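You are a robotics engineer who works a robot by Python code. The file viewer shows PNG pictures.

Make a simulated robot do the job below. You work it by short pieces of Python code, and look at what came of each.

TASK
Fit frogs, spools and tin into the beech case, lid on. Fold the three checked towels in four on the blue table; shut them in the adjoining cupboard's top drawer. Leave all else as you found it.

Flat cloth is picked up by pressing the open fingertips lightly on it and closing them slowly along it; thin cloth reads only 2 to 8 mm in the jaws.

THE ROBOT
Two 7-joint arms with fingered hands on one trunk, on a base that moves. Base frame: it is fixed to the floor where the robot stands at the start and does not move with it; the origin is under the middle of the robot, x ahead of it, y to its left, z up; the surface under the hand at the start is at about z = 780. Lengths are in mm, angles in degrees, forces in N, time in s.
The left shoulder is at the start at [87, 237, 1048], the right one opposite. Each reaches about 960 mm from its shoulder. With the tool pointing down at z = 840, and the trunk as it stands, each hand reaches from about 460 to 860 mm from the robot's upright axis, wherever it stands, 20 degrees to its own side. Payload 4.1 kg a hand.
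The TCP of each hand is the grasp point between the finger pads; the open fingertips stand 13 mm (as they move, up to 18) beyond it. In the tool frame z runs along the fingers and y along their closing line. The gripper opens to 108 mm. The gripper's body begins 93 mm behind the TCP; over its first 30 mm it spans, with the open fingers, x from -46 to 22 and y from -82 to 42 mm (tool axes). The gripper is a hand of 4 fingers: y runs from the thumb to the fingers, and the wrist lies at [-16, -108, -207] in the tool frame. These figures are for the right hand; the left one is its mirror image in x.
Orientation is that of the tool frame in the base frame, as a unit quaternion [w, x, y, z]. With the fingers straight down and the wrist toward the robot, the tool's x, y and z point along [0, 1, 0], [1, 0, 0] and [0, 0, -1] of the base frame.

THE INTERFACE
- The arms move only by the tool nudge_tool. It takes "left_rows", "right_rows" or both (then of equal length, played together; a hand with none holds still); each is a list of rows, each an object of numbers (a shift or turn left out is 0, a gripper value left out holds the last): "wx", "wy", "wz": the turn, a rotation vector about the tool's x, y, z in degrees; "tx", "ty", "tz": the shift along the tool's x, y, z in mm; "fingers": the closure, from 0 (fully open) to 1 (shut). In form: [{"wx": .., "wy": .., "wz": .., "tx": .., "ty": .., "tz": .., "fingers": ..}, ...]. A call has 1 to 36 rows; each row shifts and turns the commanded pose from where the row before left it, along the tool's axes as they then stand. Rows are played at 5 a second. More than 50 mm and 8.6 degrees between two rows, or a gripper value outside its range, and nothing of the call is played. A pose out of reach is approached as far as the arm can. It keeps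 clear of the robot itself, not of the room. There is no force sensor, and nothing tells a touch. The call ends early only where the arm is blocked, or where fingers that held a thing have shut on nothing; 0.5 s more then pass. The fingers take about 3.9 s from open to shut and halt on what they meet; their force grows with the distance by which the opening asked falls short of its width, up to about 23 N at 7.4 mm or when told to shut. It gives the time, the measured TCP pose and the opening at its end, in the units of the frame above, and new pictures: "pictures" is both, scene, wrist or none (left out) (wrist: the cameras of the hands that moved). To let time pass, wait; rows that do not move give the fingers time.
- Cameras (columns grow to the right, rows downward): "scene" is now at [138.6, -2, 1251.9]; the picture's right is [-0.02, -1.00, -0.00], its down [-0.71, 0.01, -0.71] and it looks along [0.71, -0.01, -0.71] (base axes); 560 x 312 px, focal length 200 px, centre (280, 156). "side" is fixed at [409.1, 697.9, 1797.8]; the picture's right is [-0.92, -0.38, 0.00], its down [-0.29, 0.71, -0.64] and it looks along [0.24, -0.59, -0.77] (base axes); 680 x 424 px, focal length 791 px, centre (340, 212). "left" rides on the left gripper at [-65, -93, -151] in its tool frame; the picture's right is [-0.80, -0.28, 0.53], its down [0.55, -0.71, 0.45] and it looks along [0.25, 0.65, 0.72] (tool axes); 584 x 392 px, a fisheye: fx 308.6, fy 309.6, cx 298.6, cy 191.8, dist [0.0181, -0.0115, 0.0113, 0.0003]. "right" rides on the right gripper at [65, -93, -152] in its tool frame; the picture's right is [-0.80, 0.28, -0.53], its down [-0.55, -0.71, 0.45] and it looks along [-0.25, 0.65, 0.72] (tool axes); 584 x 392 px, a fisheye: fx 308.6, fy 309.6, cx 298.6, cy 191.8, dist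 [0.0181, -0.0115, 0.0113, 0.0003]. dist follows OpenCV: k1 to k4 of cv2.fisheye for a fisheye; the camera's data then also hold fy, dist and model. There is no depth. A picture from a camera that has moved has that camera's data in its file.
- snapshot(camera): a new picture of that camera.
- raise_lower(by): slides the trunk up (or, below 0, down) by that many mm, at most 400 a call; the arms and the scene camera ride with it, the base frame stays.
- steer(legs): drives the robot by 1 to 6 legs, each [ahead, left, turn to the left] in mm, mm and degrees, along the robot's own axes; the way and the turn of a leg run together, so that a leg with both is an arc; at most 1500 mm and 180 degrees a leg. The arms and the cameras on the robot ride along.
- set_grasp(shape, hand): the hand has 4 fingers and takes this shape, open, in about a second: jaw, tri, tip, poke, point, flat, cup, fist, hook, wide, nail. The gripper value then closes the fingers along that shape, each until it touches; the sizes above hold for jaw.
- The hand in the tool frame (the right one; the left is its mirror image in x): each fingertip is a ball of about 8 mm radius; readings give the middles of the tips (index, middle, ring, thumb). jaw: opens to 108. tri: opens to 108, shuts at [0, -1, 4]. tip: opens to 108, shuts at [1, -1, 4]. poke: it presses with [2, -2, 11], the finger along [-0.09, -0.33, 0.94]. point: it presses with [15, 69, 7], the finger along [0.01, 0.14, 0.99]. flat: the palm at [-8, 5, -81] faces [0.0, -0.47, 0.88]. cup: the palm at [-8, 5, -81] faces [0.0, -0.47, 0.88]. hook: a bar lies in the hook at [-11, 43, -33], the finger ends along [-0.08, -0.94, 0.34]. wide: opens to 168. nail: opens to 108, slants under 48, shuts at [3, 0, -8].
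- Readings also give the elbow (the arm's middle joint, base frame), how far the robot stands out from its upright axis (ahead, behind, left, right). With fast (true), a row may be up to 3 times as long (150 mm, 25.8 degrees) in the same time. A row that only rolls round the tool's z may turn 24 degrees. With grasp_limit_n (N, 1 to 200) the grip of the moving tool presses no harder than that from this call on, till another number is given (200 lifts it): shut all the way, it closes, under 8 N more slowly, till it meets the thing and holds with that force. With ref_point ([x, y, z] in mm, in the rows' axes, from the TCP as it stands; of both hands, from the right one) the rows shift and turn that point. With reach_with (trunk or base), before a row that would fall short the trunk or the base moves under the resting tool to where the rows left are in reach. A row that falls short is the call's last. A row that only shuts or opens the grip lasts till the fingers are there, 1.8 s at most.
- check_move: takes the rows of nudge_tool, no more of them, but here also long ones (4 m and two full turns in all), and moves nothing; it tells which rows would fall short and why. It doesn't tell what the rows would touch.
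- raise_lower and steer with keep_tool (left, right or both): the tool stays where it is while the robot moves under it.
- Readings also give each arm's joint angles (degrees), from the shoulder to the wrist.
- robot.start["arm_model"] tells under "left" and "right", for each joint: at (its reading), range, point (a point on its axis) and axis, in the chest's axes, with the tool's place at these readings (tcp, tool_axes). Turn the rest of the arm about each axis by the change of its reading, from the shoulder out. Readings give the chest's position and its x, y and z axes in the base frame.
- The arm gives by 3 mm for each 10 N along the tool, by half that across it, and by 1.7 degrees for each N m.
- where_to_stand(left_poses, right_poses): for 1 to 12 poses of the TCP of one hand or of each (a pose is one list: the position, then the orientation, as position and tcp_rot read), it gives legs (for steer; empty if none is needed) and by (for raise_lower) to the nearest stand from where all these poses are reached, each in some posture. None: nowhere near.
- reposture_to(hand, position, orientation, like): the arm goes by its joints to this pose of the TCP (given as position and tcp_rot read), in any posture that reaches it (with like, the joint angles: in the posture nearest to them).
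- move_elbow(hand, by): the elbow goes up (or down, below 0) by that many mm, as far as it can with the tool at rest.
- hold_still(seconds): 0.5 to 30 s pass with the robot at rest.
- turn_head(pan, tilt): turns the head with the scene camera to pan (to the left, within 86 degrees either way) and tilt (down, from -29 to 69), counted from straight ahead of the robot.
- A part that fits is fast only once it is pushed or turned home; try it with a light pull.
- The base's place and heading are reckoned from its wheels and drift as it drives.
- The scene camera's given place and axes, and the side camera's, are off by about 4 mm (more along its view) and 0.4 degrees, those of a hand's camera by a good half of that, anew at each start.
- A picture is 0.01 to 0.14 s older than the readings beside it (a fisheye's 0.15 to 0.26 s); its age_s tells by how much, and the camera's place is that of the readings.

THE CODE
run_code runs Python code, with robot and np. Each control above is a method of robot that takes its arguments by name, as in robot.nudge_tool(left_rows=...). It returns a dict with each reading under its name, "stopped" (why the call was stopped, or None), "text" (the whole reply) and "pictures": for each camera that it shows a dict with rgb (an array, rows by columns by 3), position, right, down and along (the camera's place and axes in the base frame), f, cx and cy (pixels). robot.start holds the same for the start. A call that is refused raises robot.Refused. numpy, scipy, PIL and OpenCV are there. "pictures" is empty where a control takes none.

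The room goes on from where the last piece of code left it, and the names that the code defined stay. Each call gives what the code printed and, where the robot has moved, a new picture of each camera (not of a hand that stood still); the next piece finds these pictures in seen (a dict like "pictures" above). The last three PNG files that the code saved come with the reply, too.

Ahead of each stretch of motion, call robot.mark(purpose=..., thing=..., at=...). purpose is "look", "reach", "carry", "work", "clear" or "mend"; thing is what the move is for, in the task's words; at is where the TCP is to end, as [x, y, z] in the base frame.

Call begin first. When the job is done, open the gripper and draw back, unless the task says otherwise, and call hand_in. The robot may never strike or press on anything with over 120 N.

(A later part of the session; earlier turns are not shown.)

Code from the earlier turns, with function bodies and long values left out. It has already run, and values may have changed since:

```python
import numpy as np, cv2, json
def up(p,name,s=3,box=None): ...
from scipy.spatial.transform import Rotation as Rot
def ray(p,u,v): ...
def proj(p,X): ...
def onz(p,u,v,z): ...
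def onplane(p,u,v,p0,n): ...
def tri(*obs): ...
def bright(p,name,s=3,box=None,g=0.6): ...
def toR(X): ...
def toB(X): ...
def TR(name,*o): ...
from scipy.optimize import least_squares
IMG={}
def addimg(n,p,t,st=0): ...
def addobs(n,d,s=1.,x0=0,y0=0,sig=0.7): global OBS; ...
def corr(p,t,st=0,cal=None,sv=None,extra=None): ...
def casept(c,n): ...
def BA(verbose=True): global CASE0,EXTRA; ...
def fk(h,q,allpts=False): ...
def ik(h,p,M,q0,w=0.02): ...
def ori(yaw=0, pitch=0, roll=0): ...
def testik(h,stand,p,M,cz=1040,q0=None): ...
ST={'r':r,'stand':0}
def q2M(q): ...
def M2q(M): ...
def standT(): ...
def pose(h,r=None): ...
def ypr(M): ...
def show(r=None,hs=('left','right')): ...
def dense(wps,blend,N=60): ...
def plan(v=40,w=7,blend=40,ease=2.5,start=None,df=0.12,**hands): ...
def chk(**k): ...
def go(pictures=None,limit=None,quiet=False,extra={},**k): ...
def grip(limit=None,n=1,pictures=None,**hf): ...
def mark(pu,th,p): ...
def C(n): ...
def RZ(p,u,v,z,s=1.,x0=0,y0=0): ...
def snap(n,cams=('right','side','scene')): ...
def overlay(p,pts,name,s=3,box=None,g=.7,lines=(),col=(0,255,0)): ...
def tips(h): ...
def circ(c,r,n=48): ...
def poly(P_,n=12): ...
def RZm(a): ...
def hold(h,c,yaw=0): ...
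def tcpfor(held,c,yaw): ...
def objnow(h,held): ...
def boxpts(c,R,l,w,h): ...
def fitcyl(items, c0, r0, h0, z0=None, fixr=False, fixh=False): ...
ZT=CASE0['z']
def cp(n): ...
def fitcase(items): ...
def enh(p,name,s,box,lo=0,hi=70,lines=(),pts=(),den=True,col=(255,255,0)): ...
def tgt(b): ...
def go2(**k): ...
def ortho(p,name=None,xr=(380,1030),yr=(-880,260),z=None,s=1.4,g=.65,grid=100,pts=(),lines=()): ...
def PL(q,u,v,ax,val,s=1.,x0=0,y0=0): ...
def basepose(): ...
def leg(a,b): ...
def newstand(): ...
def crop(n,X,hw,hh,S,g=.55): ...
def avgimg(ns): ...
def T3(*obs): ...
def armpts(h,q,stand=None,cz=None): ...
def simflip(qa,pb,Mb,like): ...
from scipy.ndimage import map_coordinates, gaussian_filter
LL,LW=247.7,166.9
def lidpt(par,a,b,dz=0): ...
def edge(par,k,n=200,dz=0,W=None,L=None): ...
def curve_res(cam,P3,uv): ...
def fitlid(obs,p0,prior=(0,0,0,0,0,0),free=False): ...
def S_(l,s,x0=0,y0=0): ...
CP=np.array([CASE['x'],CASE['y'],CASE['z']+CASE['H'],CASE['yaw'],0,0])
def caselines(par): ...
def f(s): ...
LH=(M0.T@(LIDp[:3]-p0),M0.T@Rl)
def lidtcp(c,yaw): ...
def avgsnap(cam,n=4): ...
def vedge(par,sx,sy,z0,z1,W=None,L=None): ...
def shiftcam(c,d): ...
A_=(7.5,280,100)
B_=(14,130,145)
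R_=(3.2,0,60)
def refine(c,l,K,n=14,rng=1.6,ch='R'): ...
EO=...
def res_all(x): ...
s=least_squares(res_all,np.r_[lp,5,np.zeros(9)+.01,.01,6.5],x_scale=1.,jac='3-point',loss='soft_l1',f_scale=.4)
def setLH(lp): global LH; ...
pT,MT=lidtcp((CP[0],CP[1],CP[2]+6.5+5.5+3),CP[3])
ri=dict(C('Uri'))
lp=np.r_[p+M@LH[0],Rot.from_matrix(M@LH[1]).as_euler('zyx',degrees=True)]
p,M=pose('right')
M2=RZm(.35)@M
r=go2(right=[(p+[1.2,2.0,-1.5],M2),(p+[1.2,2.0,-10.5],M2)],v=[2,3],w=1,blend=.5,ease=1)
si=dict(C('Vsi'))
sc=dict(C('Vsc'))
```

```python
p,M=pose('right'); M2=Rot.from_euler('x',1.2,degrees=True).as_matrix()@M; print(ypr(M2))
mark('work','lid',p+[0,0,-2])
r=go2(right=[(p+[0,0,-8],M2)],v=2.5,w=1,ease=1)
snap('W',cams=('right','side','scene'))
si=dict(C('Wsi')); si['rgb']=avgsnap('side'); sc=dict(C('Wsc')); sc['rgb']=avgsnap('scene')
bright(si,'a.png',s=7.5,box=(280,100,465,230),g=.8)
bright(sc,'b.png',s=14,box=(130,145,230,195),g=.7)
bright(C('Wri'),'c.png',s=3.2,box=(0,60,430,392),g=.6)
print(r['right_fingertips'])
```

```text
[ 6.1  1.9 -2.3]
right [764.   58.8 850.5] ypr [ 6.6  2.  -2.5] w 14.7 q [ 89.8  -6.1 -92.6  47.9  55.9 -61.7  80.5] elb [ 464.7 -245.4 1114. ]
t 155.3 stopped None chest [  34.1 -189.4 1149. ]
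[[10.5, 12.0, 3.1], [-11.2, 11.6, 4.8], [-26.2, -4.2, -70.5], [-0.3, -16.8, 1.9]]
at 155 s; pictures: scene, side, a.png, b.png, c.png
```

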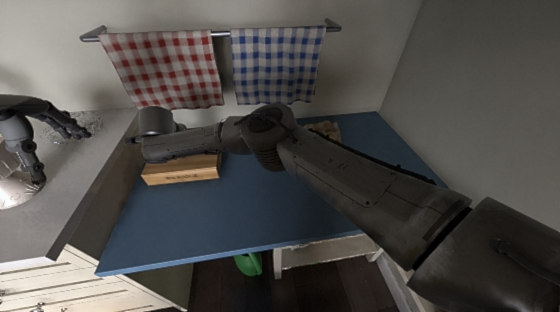

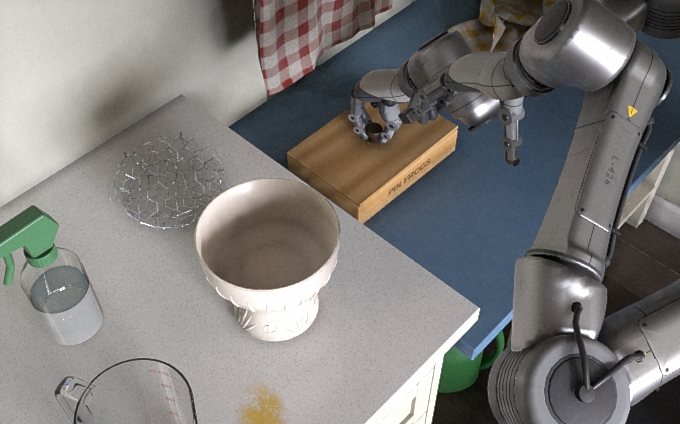

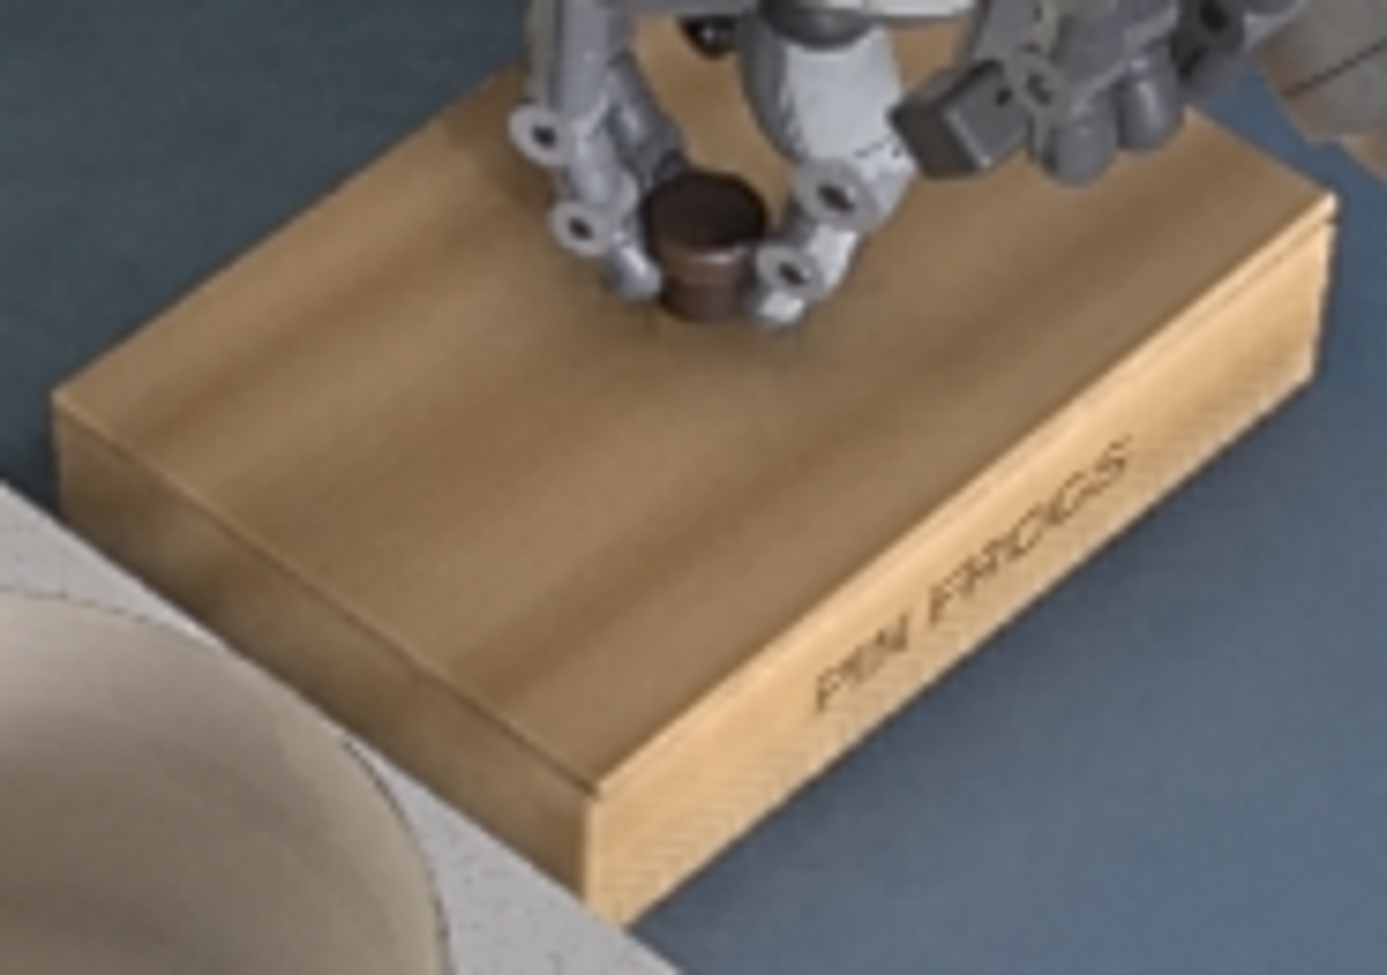

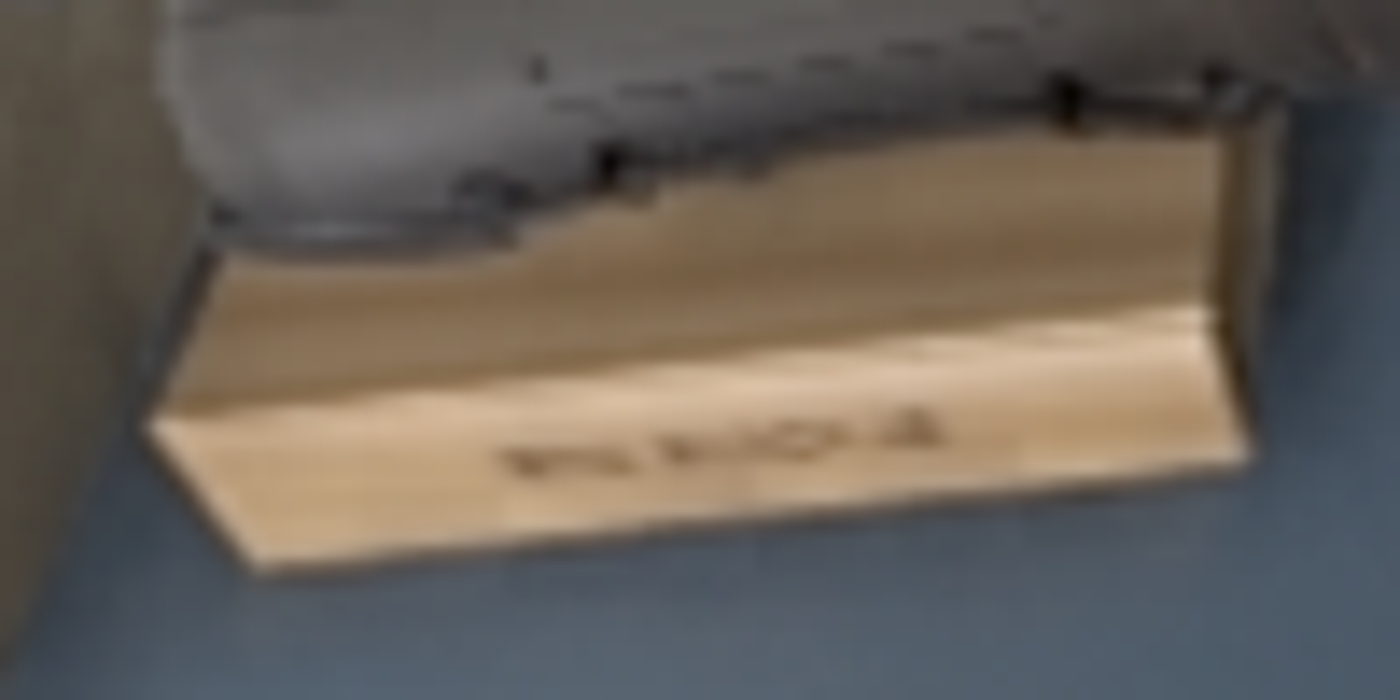

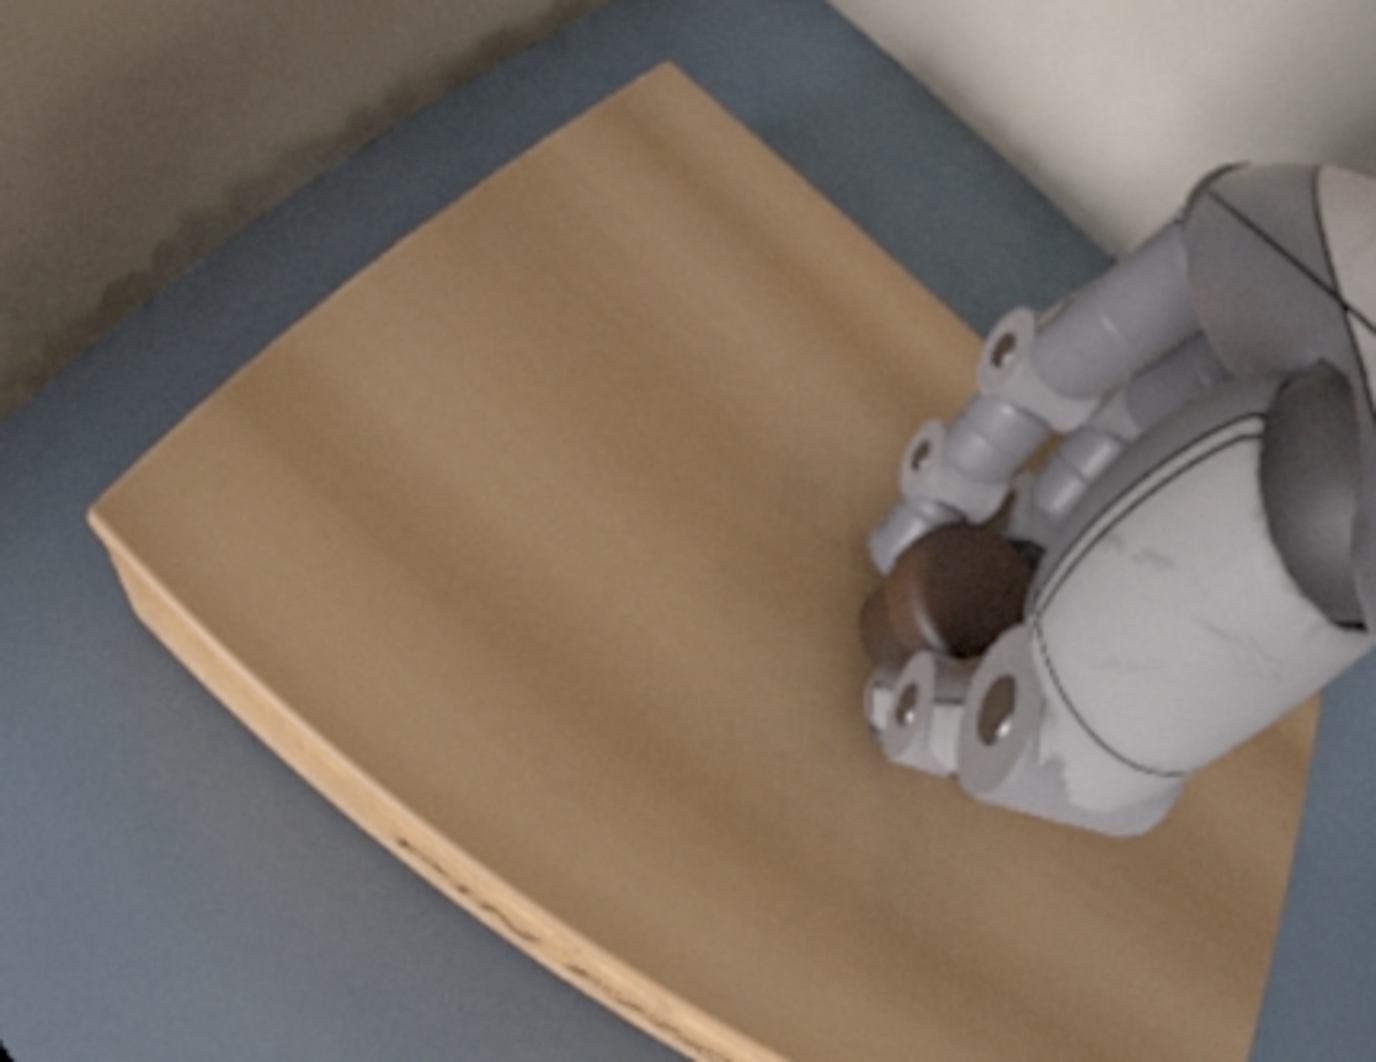

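```python
p,M=pose('right'); p_seat=p.copy()
r=go2(right=[(p+[0,0,-5],M)],v=2.5,w=1,ease=1)
print('sank',pose('right')[0]-p_seat)
p,M=pose('right')
r=go2(right=[(p+[0,0,15],RZm(-.6)@M)],v=5,w=1,ease=1)
print('unloaded',pose('right')[0]-p_seat)
bright(dict(rgb=avgsnap('side')),'a.png',s=7.5,box=(280,100,465,230),g=.8)
```

```text
right [764.1  58.8 850.4] ypr [ 6.7  1.9 -2.4] w 15.0 q [ 89.6  -6.6 -92.5  46.9  56.1 -61.4  79.9] elb [ 463.1 -243.9 1113.1]
t 156.4 stopped None chest [  32.6 -190.1 1149.1]
sank [ 0.1  0.  -0.1]
right [765.3  59.4 850.8] ypr [ 5.7  1.8 -2.4] w 14.4 q [ 92.6  -5.6 -97.2  49.2  60.5 -60.3  83.5] elb [ 466.2 -243.8 1128. ]
t 157.7 stopped None chest [  37.4 -188.2 1148.2]
unloaded [1.3 0.6 0.3]
at 158 s; pictures: scene, side, a.png
```

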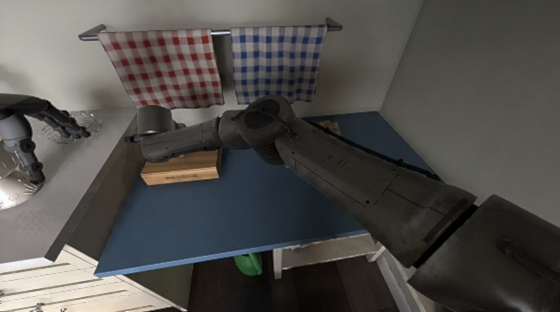

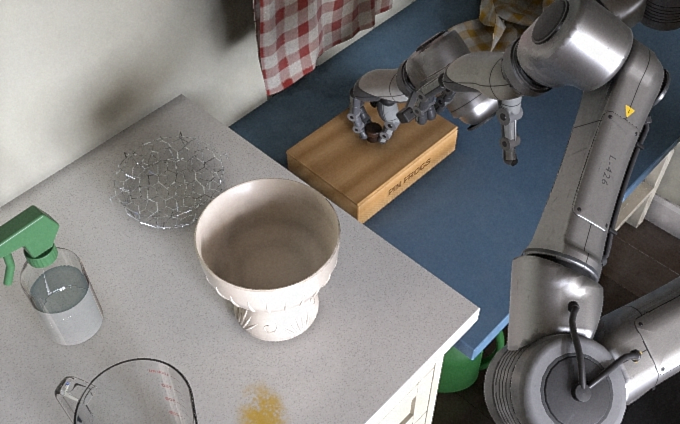

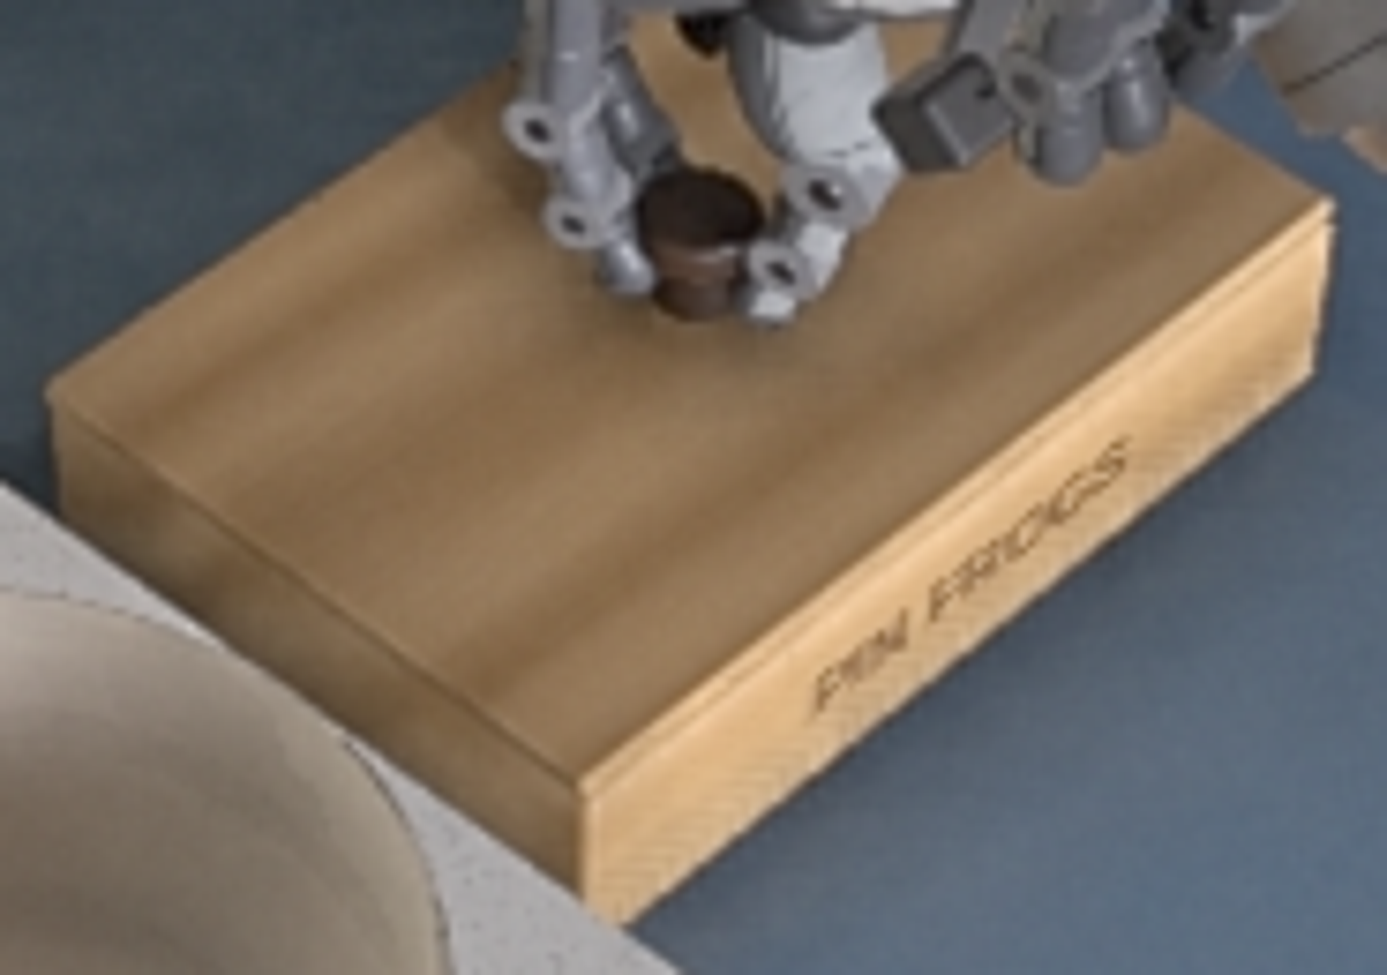

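```python
p,M=pose('right')
mark('clear','lid',p+[0,0,45])
grip(right=.56)
r=go2(right=[(p+[0,0,45],ori(5)),((690,-250,930),ori(0),.6),((670,-430,900),ori(0),.62)],v=[25,45,45],blend=[20,100])
snap('X',cams=('right','side','scene','left'))
bright(IMG['Xri'][0],'a.png',s=2.4,g=.55)
bright(dict(rgb=avgsnap('side')),'b.png',s=4.5,box=(270,0,580,230),g=.8)
bright(dict(rgb=avgsnap('scene')),'c.png',s=5.5,box=(125,90,385,200),g=.6)
```

```text
right w 53.4 [[10.7, 30.3, 4.4], [-9.1, 31.3, 5.1], [-26.2, -7.8, -61.0], [-4.2, -39.7, 1.8]] [764.1  59.1 851. ] None
right [ 669.8 -429.4  896.2] ypr [-0.   0.4  0.3] w 41.6 q [ 81.7  71.9 -99.1 124.4  40.2 -57.   92.1] elb [ 376.3 -713.6 1215. ]
t 163.9 stopped None chest [  36.8 -191.  1149. ]
at 164 s; pictures: scene, right, side, a.png, b.png, c.png
```

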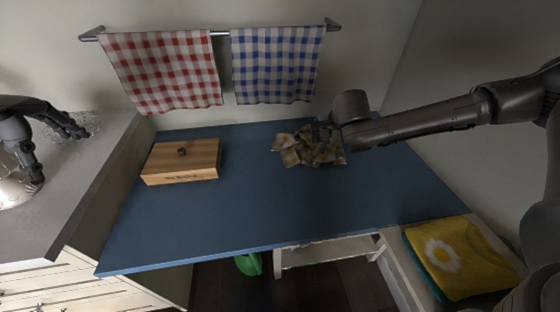

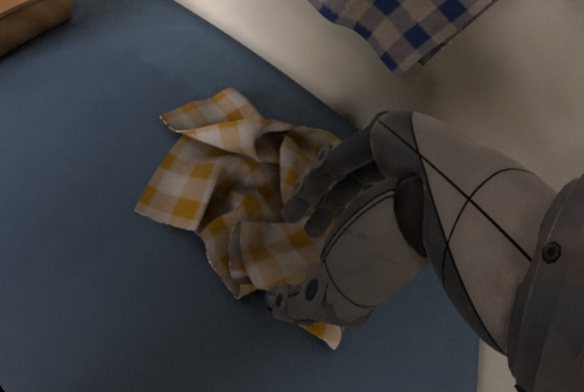

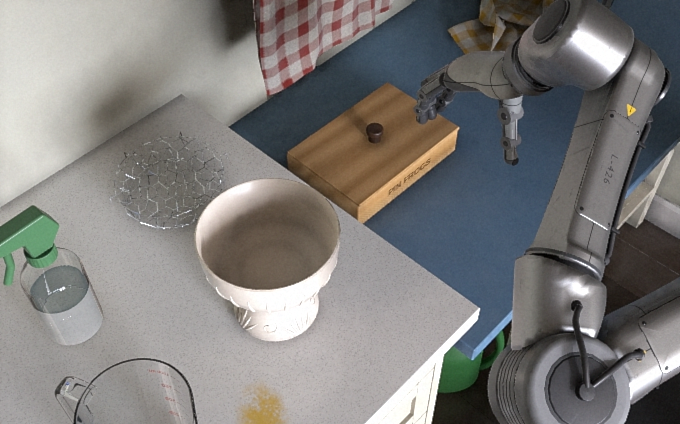

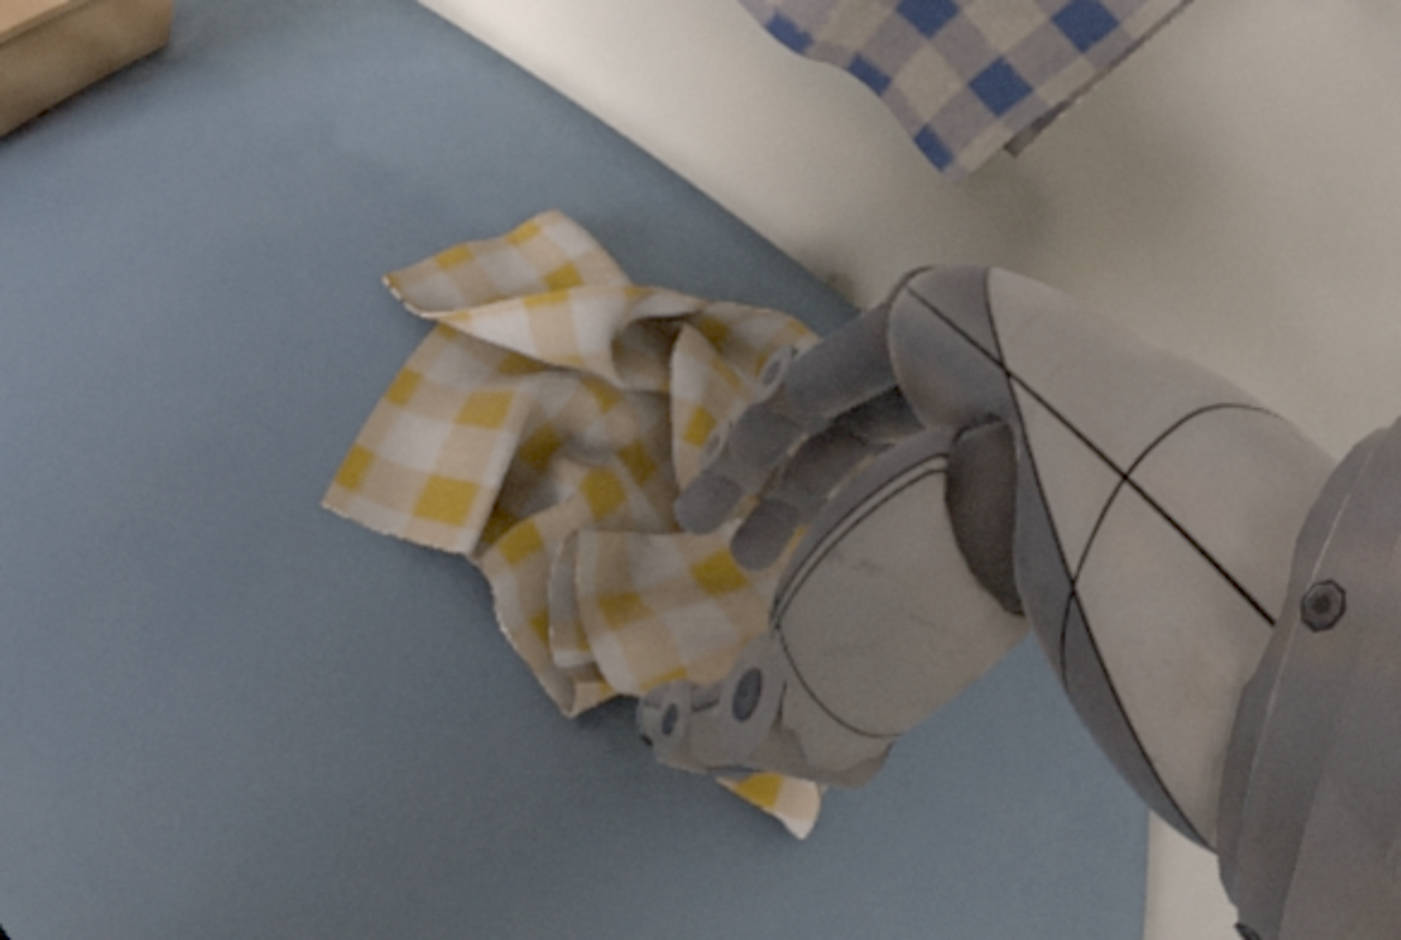

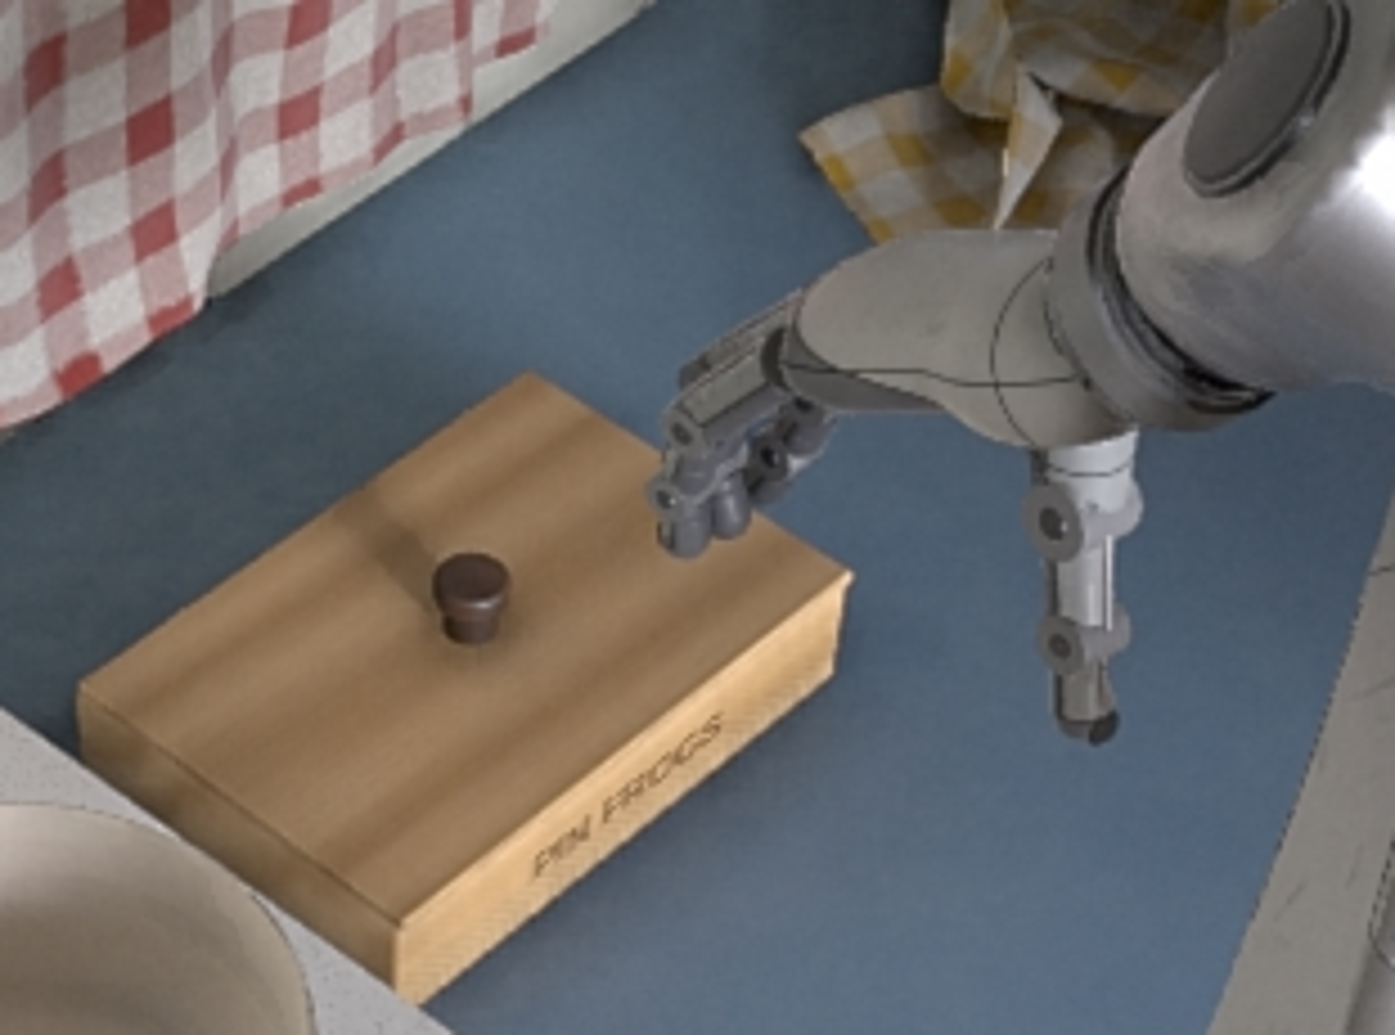

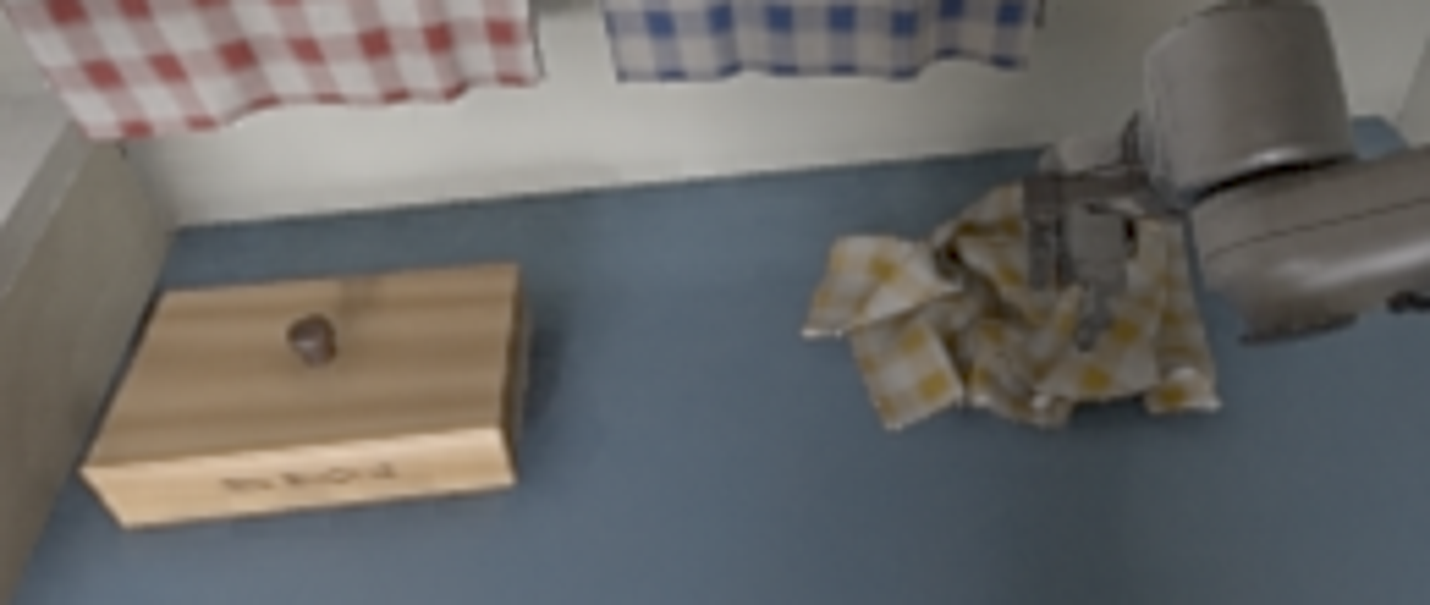

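```python
le=dict(C('Xle')); le['rgb']=avgsnap('left'); ri=dict(C('Xri')); ri['rgb']=avgsnap('right')
bright(le,'a.png',s=11,box=(480,0,584,90),g=.55)
bright(ri,'b.png',s=8,box=(120,75,290,245),g=.5)
lp=CP+[0,0,6.5,0,0,0]
overlay(le,[(684,-320,783)],'c.png',s=3,box=(150,0,584,392),g=.6,lines=[edge(lp,k,n=40) for k in 'nflr']+[edge(CP,'n',n=40,dz=-50),np.linspace([405,235,ZT],[405,-400,ZT],60),np.linspace([405,235,ZT],[1015,235,ZT],60),np.linspace([1015,235,ZT],[1015,-500,ZT],60)])
```

```text
at 164 s; pictures: a.png, b.png, c.png
```

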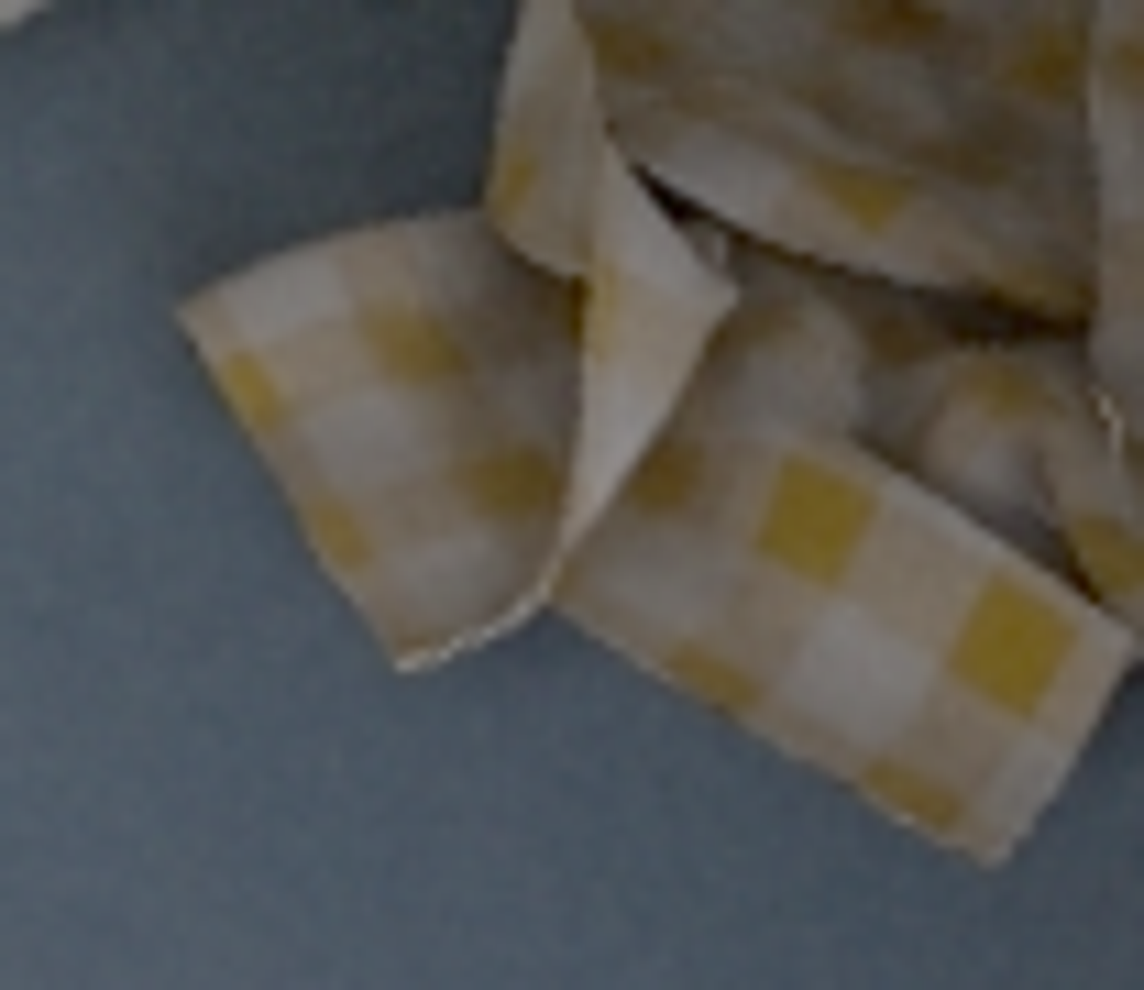

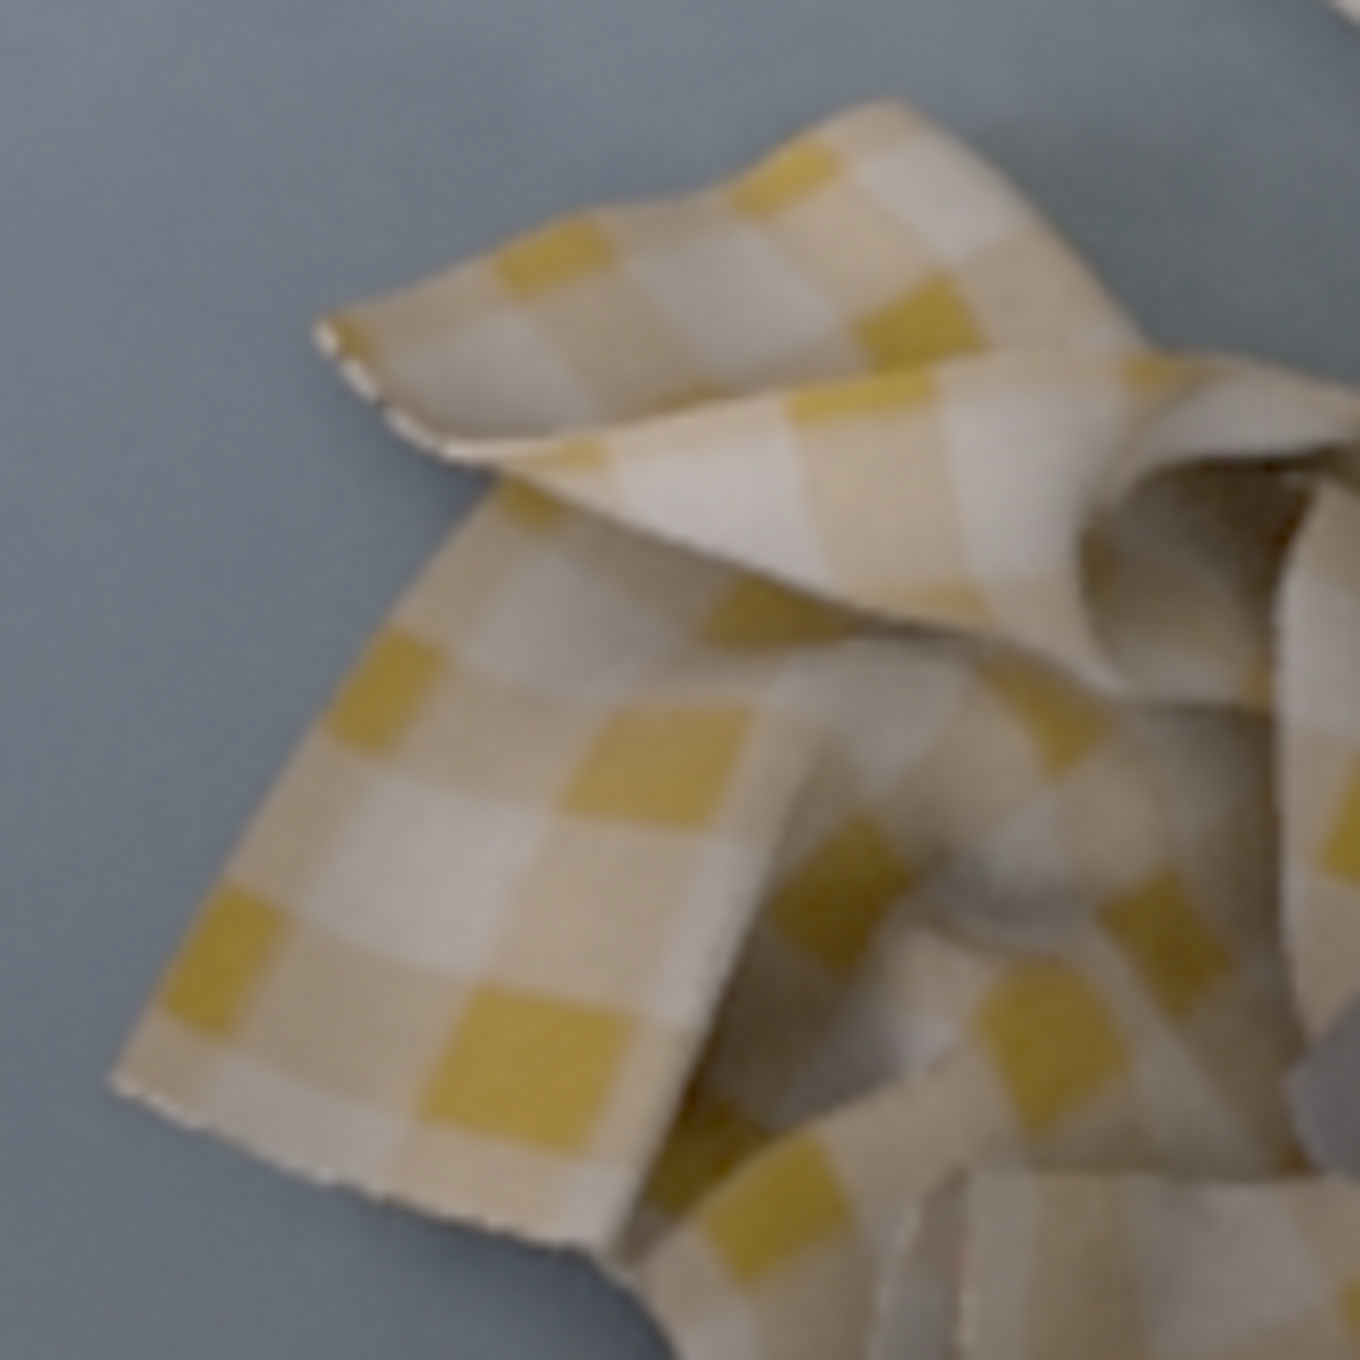

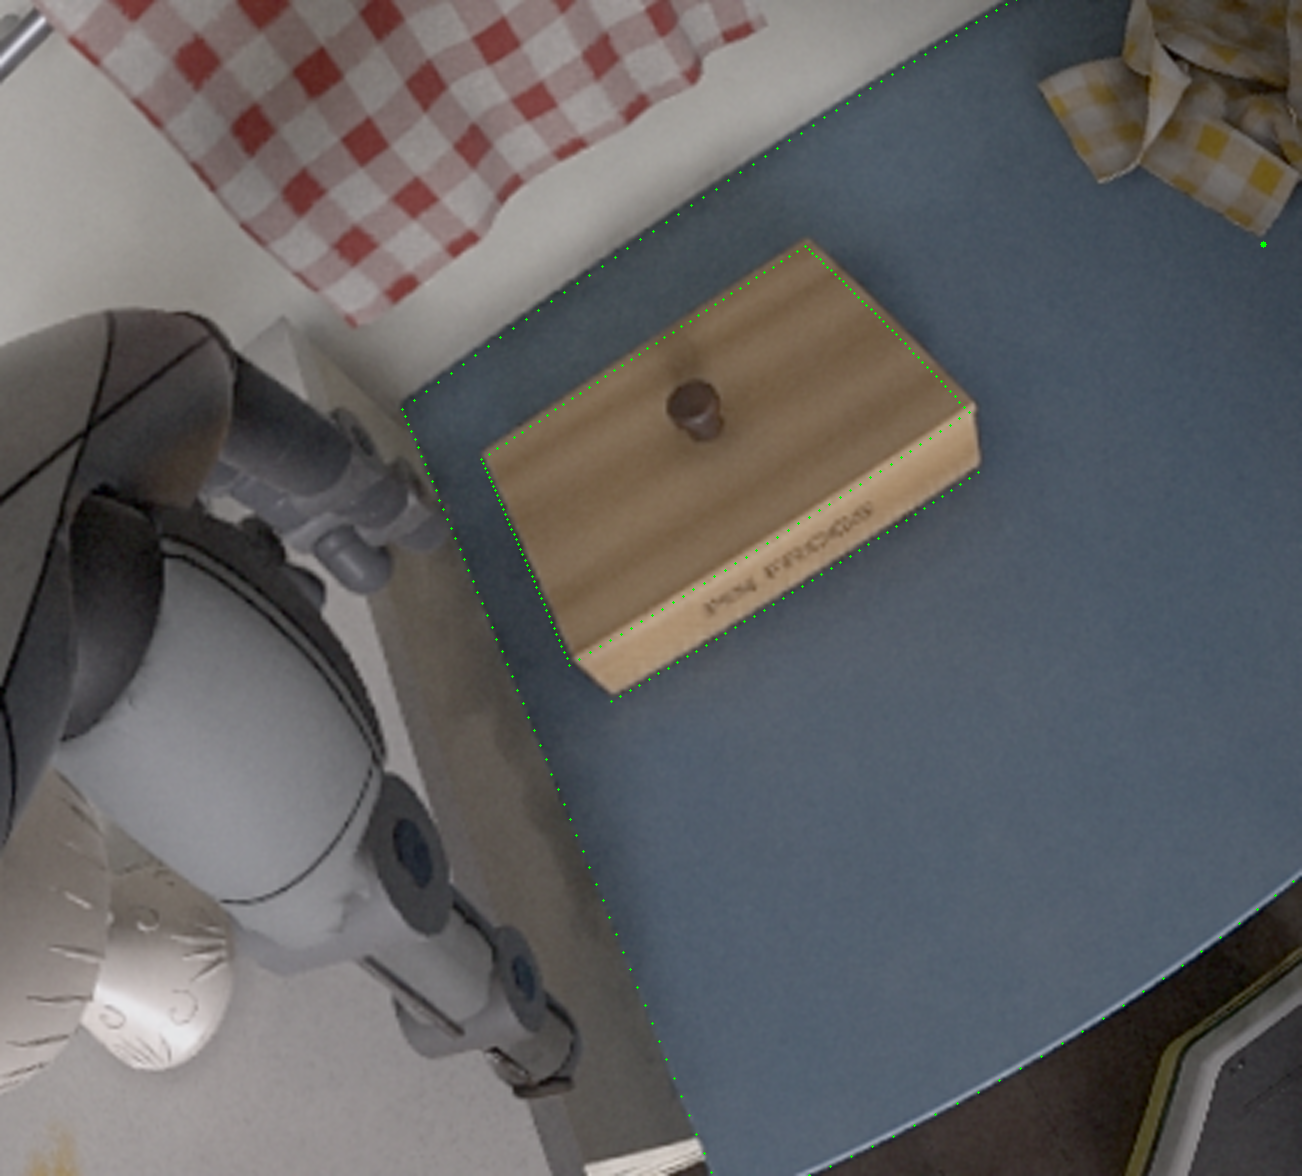

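```python
Lk=(11,480,0);Rk=(8,120,75);Sk=(5.5,125,90)
def TT(l,r_,s_=None):
    o=[('Xle',)+l+Lk,('Xri',)+r_+Rk]+([('Xsc',)+s_+Sk] if s_ else []); return T3(*o)
print('A',TT((995,868),(110,1082),(893,430)),RZ(ri,110,1082,ZT+2,*Rk))
print('B',TT((402,672),(315,330),(803,335)))
print('F',TT((178,312),(893,97),(835,238)))
for nm,l,r_ in [('y1',(915,795),(222,960)),('y3',(715,675),(385,692)),('y1b',(1012,642),(525,1070)),('y3b',(815,520),(660,765)),('Bf1',(335,535),(555,255)),('Bf2',(248,390),(785,180)),('Bf2b',(412,340),(922,322)),('kink',(545,590),(465,455)),('ridge',(1135,645),(600,1255))]:
    print(nm,TT(l,r_))
```

```text
A (array([ 684.6, -320.3,  786. ]), [2.9, 2.2, 4.0]) [ 685.8 -317.9  784.6]
B (array([ 791.9, -274.3,  785.6]), [3.4, 0.6, 3.2])
F (array([ 891. , -315. ,  796.7]), [3.2, 1.5, 2.3])
y1 (array([ 705. , -320.7,  790.2]), [1.1, 1.1])
y3 (array([ 748.9, -316.1,  790.1]), [1.9, 1.9])
y1b (array([ 710.7, -357.2,  799.6]), [1.8, 1.8])
y3b (array([ 752.8, -350.7,  804.4]), [1.8, 1.8])
Bf1 (array([ 827.2, -293.1,  789.3]), [1.6, 1.6])
Bf2 (array([ 867.5, -311.3,  791.7]), [2.7, 2.7])
Bf2b (array([ 850.5, -342.7,  797.4]), [1.5, 1.5])
kink (array([ 782.3, -305.1,  795.7]), [1.7, 1.7])
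ridge (array([ 695.8, -375.2,  799.4]), [1.2, 1.2])
at 164 s; pictures: none, as the robot has not moved
```

```python
mark('reach','yellow towel',(815,-298,793))
r=go2(left=[((690,-150,930),ori(-18),.5),((803,-292,830),ori(-24),.667)],v=[45,35],blend=80)
snap('Y',cams=('right','side','scene','left'))
print(r['left_fingertips'])
def tipsdown(h,z):
    p,M=pose(h); return [np.r_[(p+M@np.array(t))[:2],z] for t in ST['r'][h+'_fingertips']]
tg=[np.array([815,-298.5,786])+ori(-24)@np.array([t[0],t[1],0]) for t in r['left_fingertips']]
overlay(C('Yle'),tg,'a.png',s=4,box=(200,100,520,392),g=.55)
overlay(C('Yri'),tg,'b.png',s=5,box=(60,20,320,245),g=.55)
```

```text
left [ 804.8 -291.7  830.6] ypr [-23.7  -0.1   0. ] w 35.8 q [ 67.7  10.5 -61.2  66.   38.5 -63.3  44.2] elb [ 474.5   20.7 1018. ]
t 168.5 stopped None chest [  38.3 -193.3 1149.7]
[[-8.6, 26.3, 3.4], [8.9, 24.9, 3.9], [27.1, 27.1, -0.4], [2.9, -26.5, 3.3]]
at 169 s; pictures: scene, left, side, a.png, b.png
```

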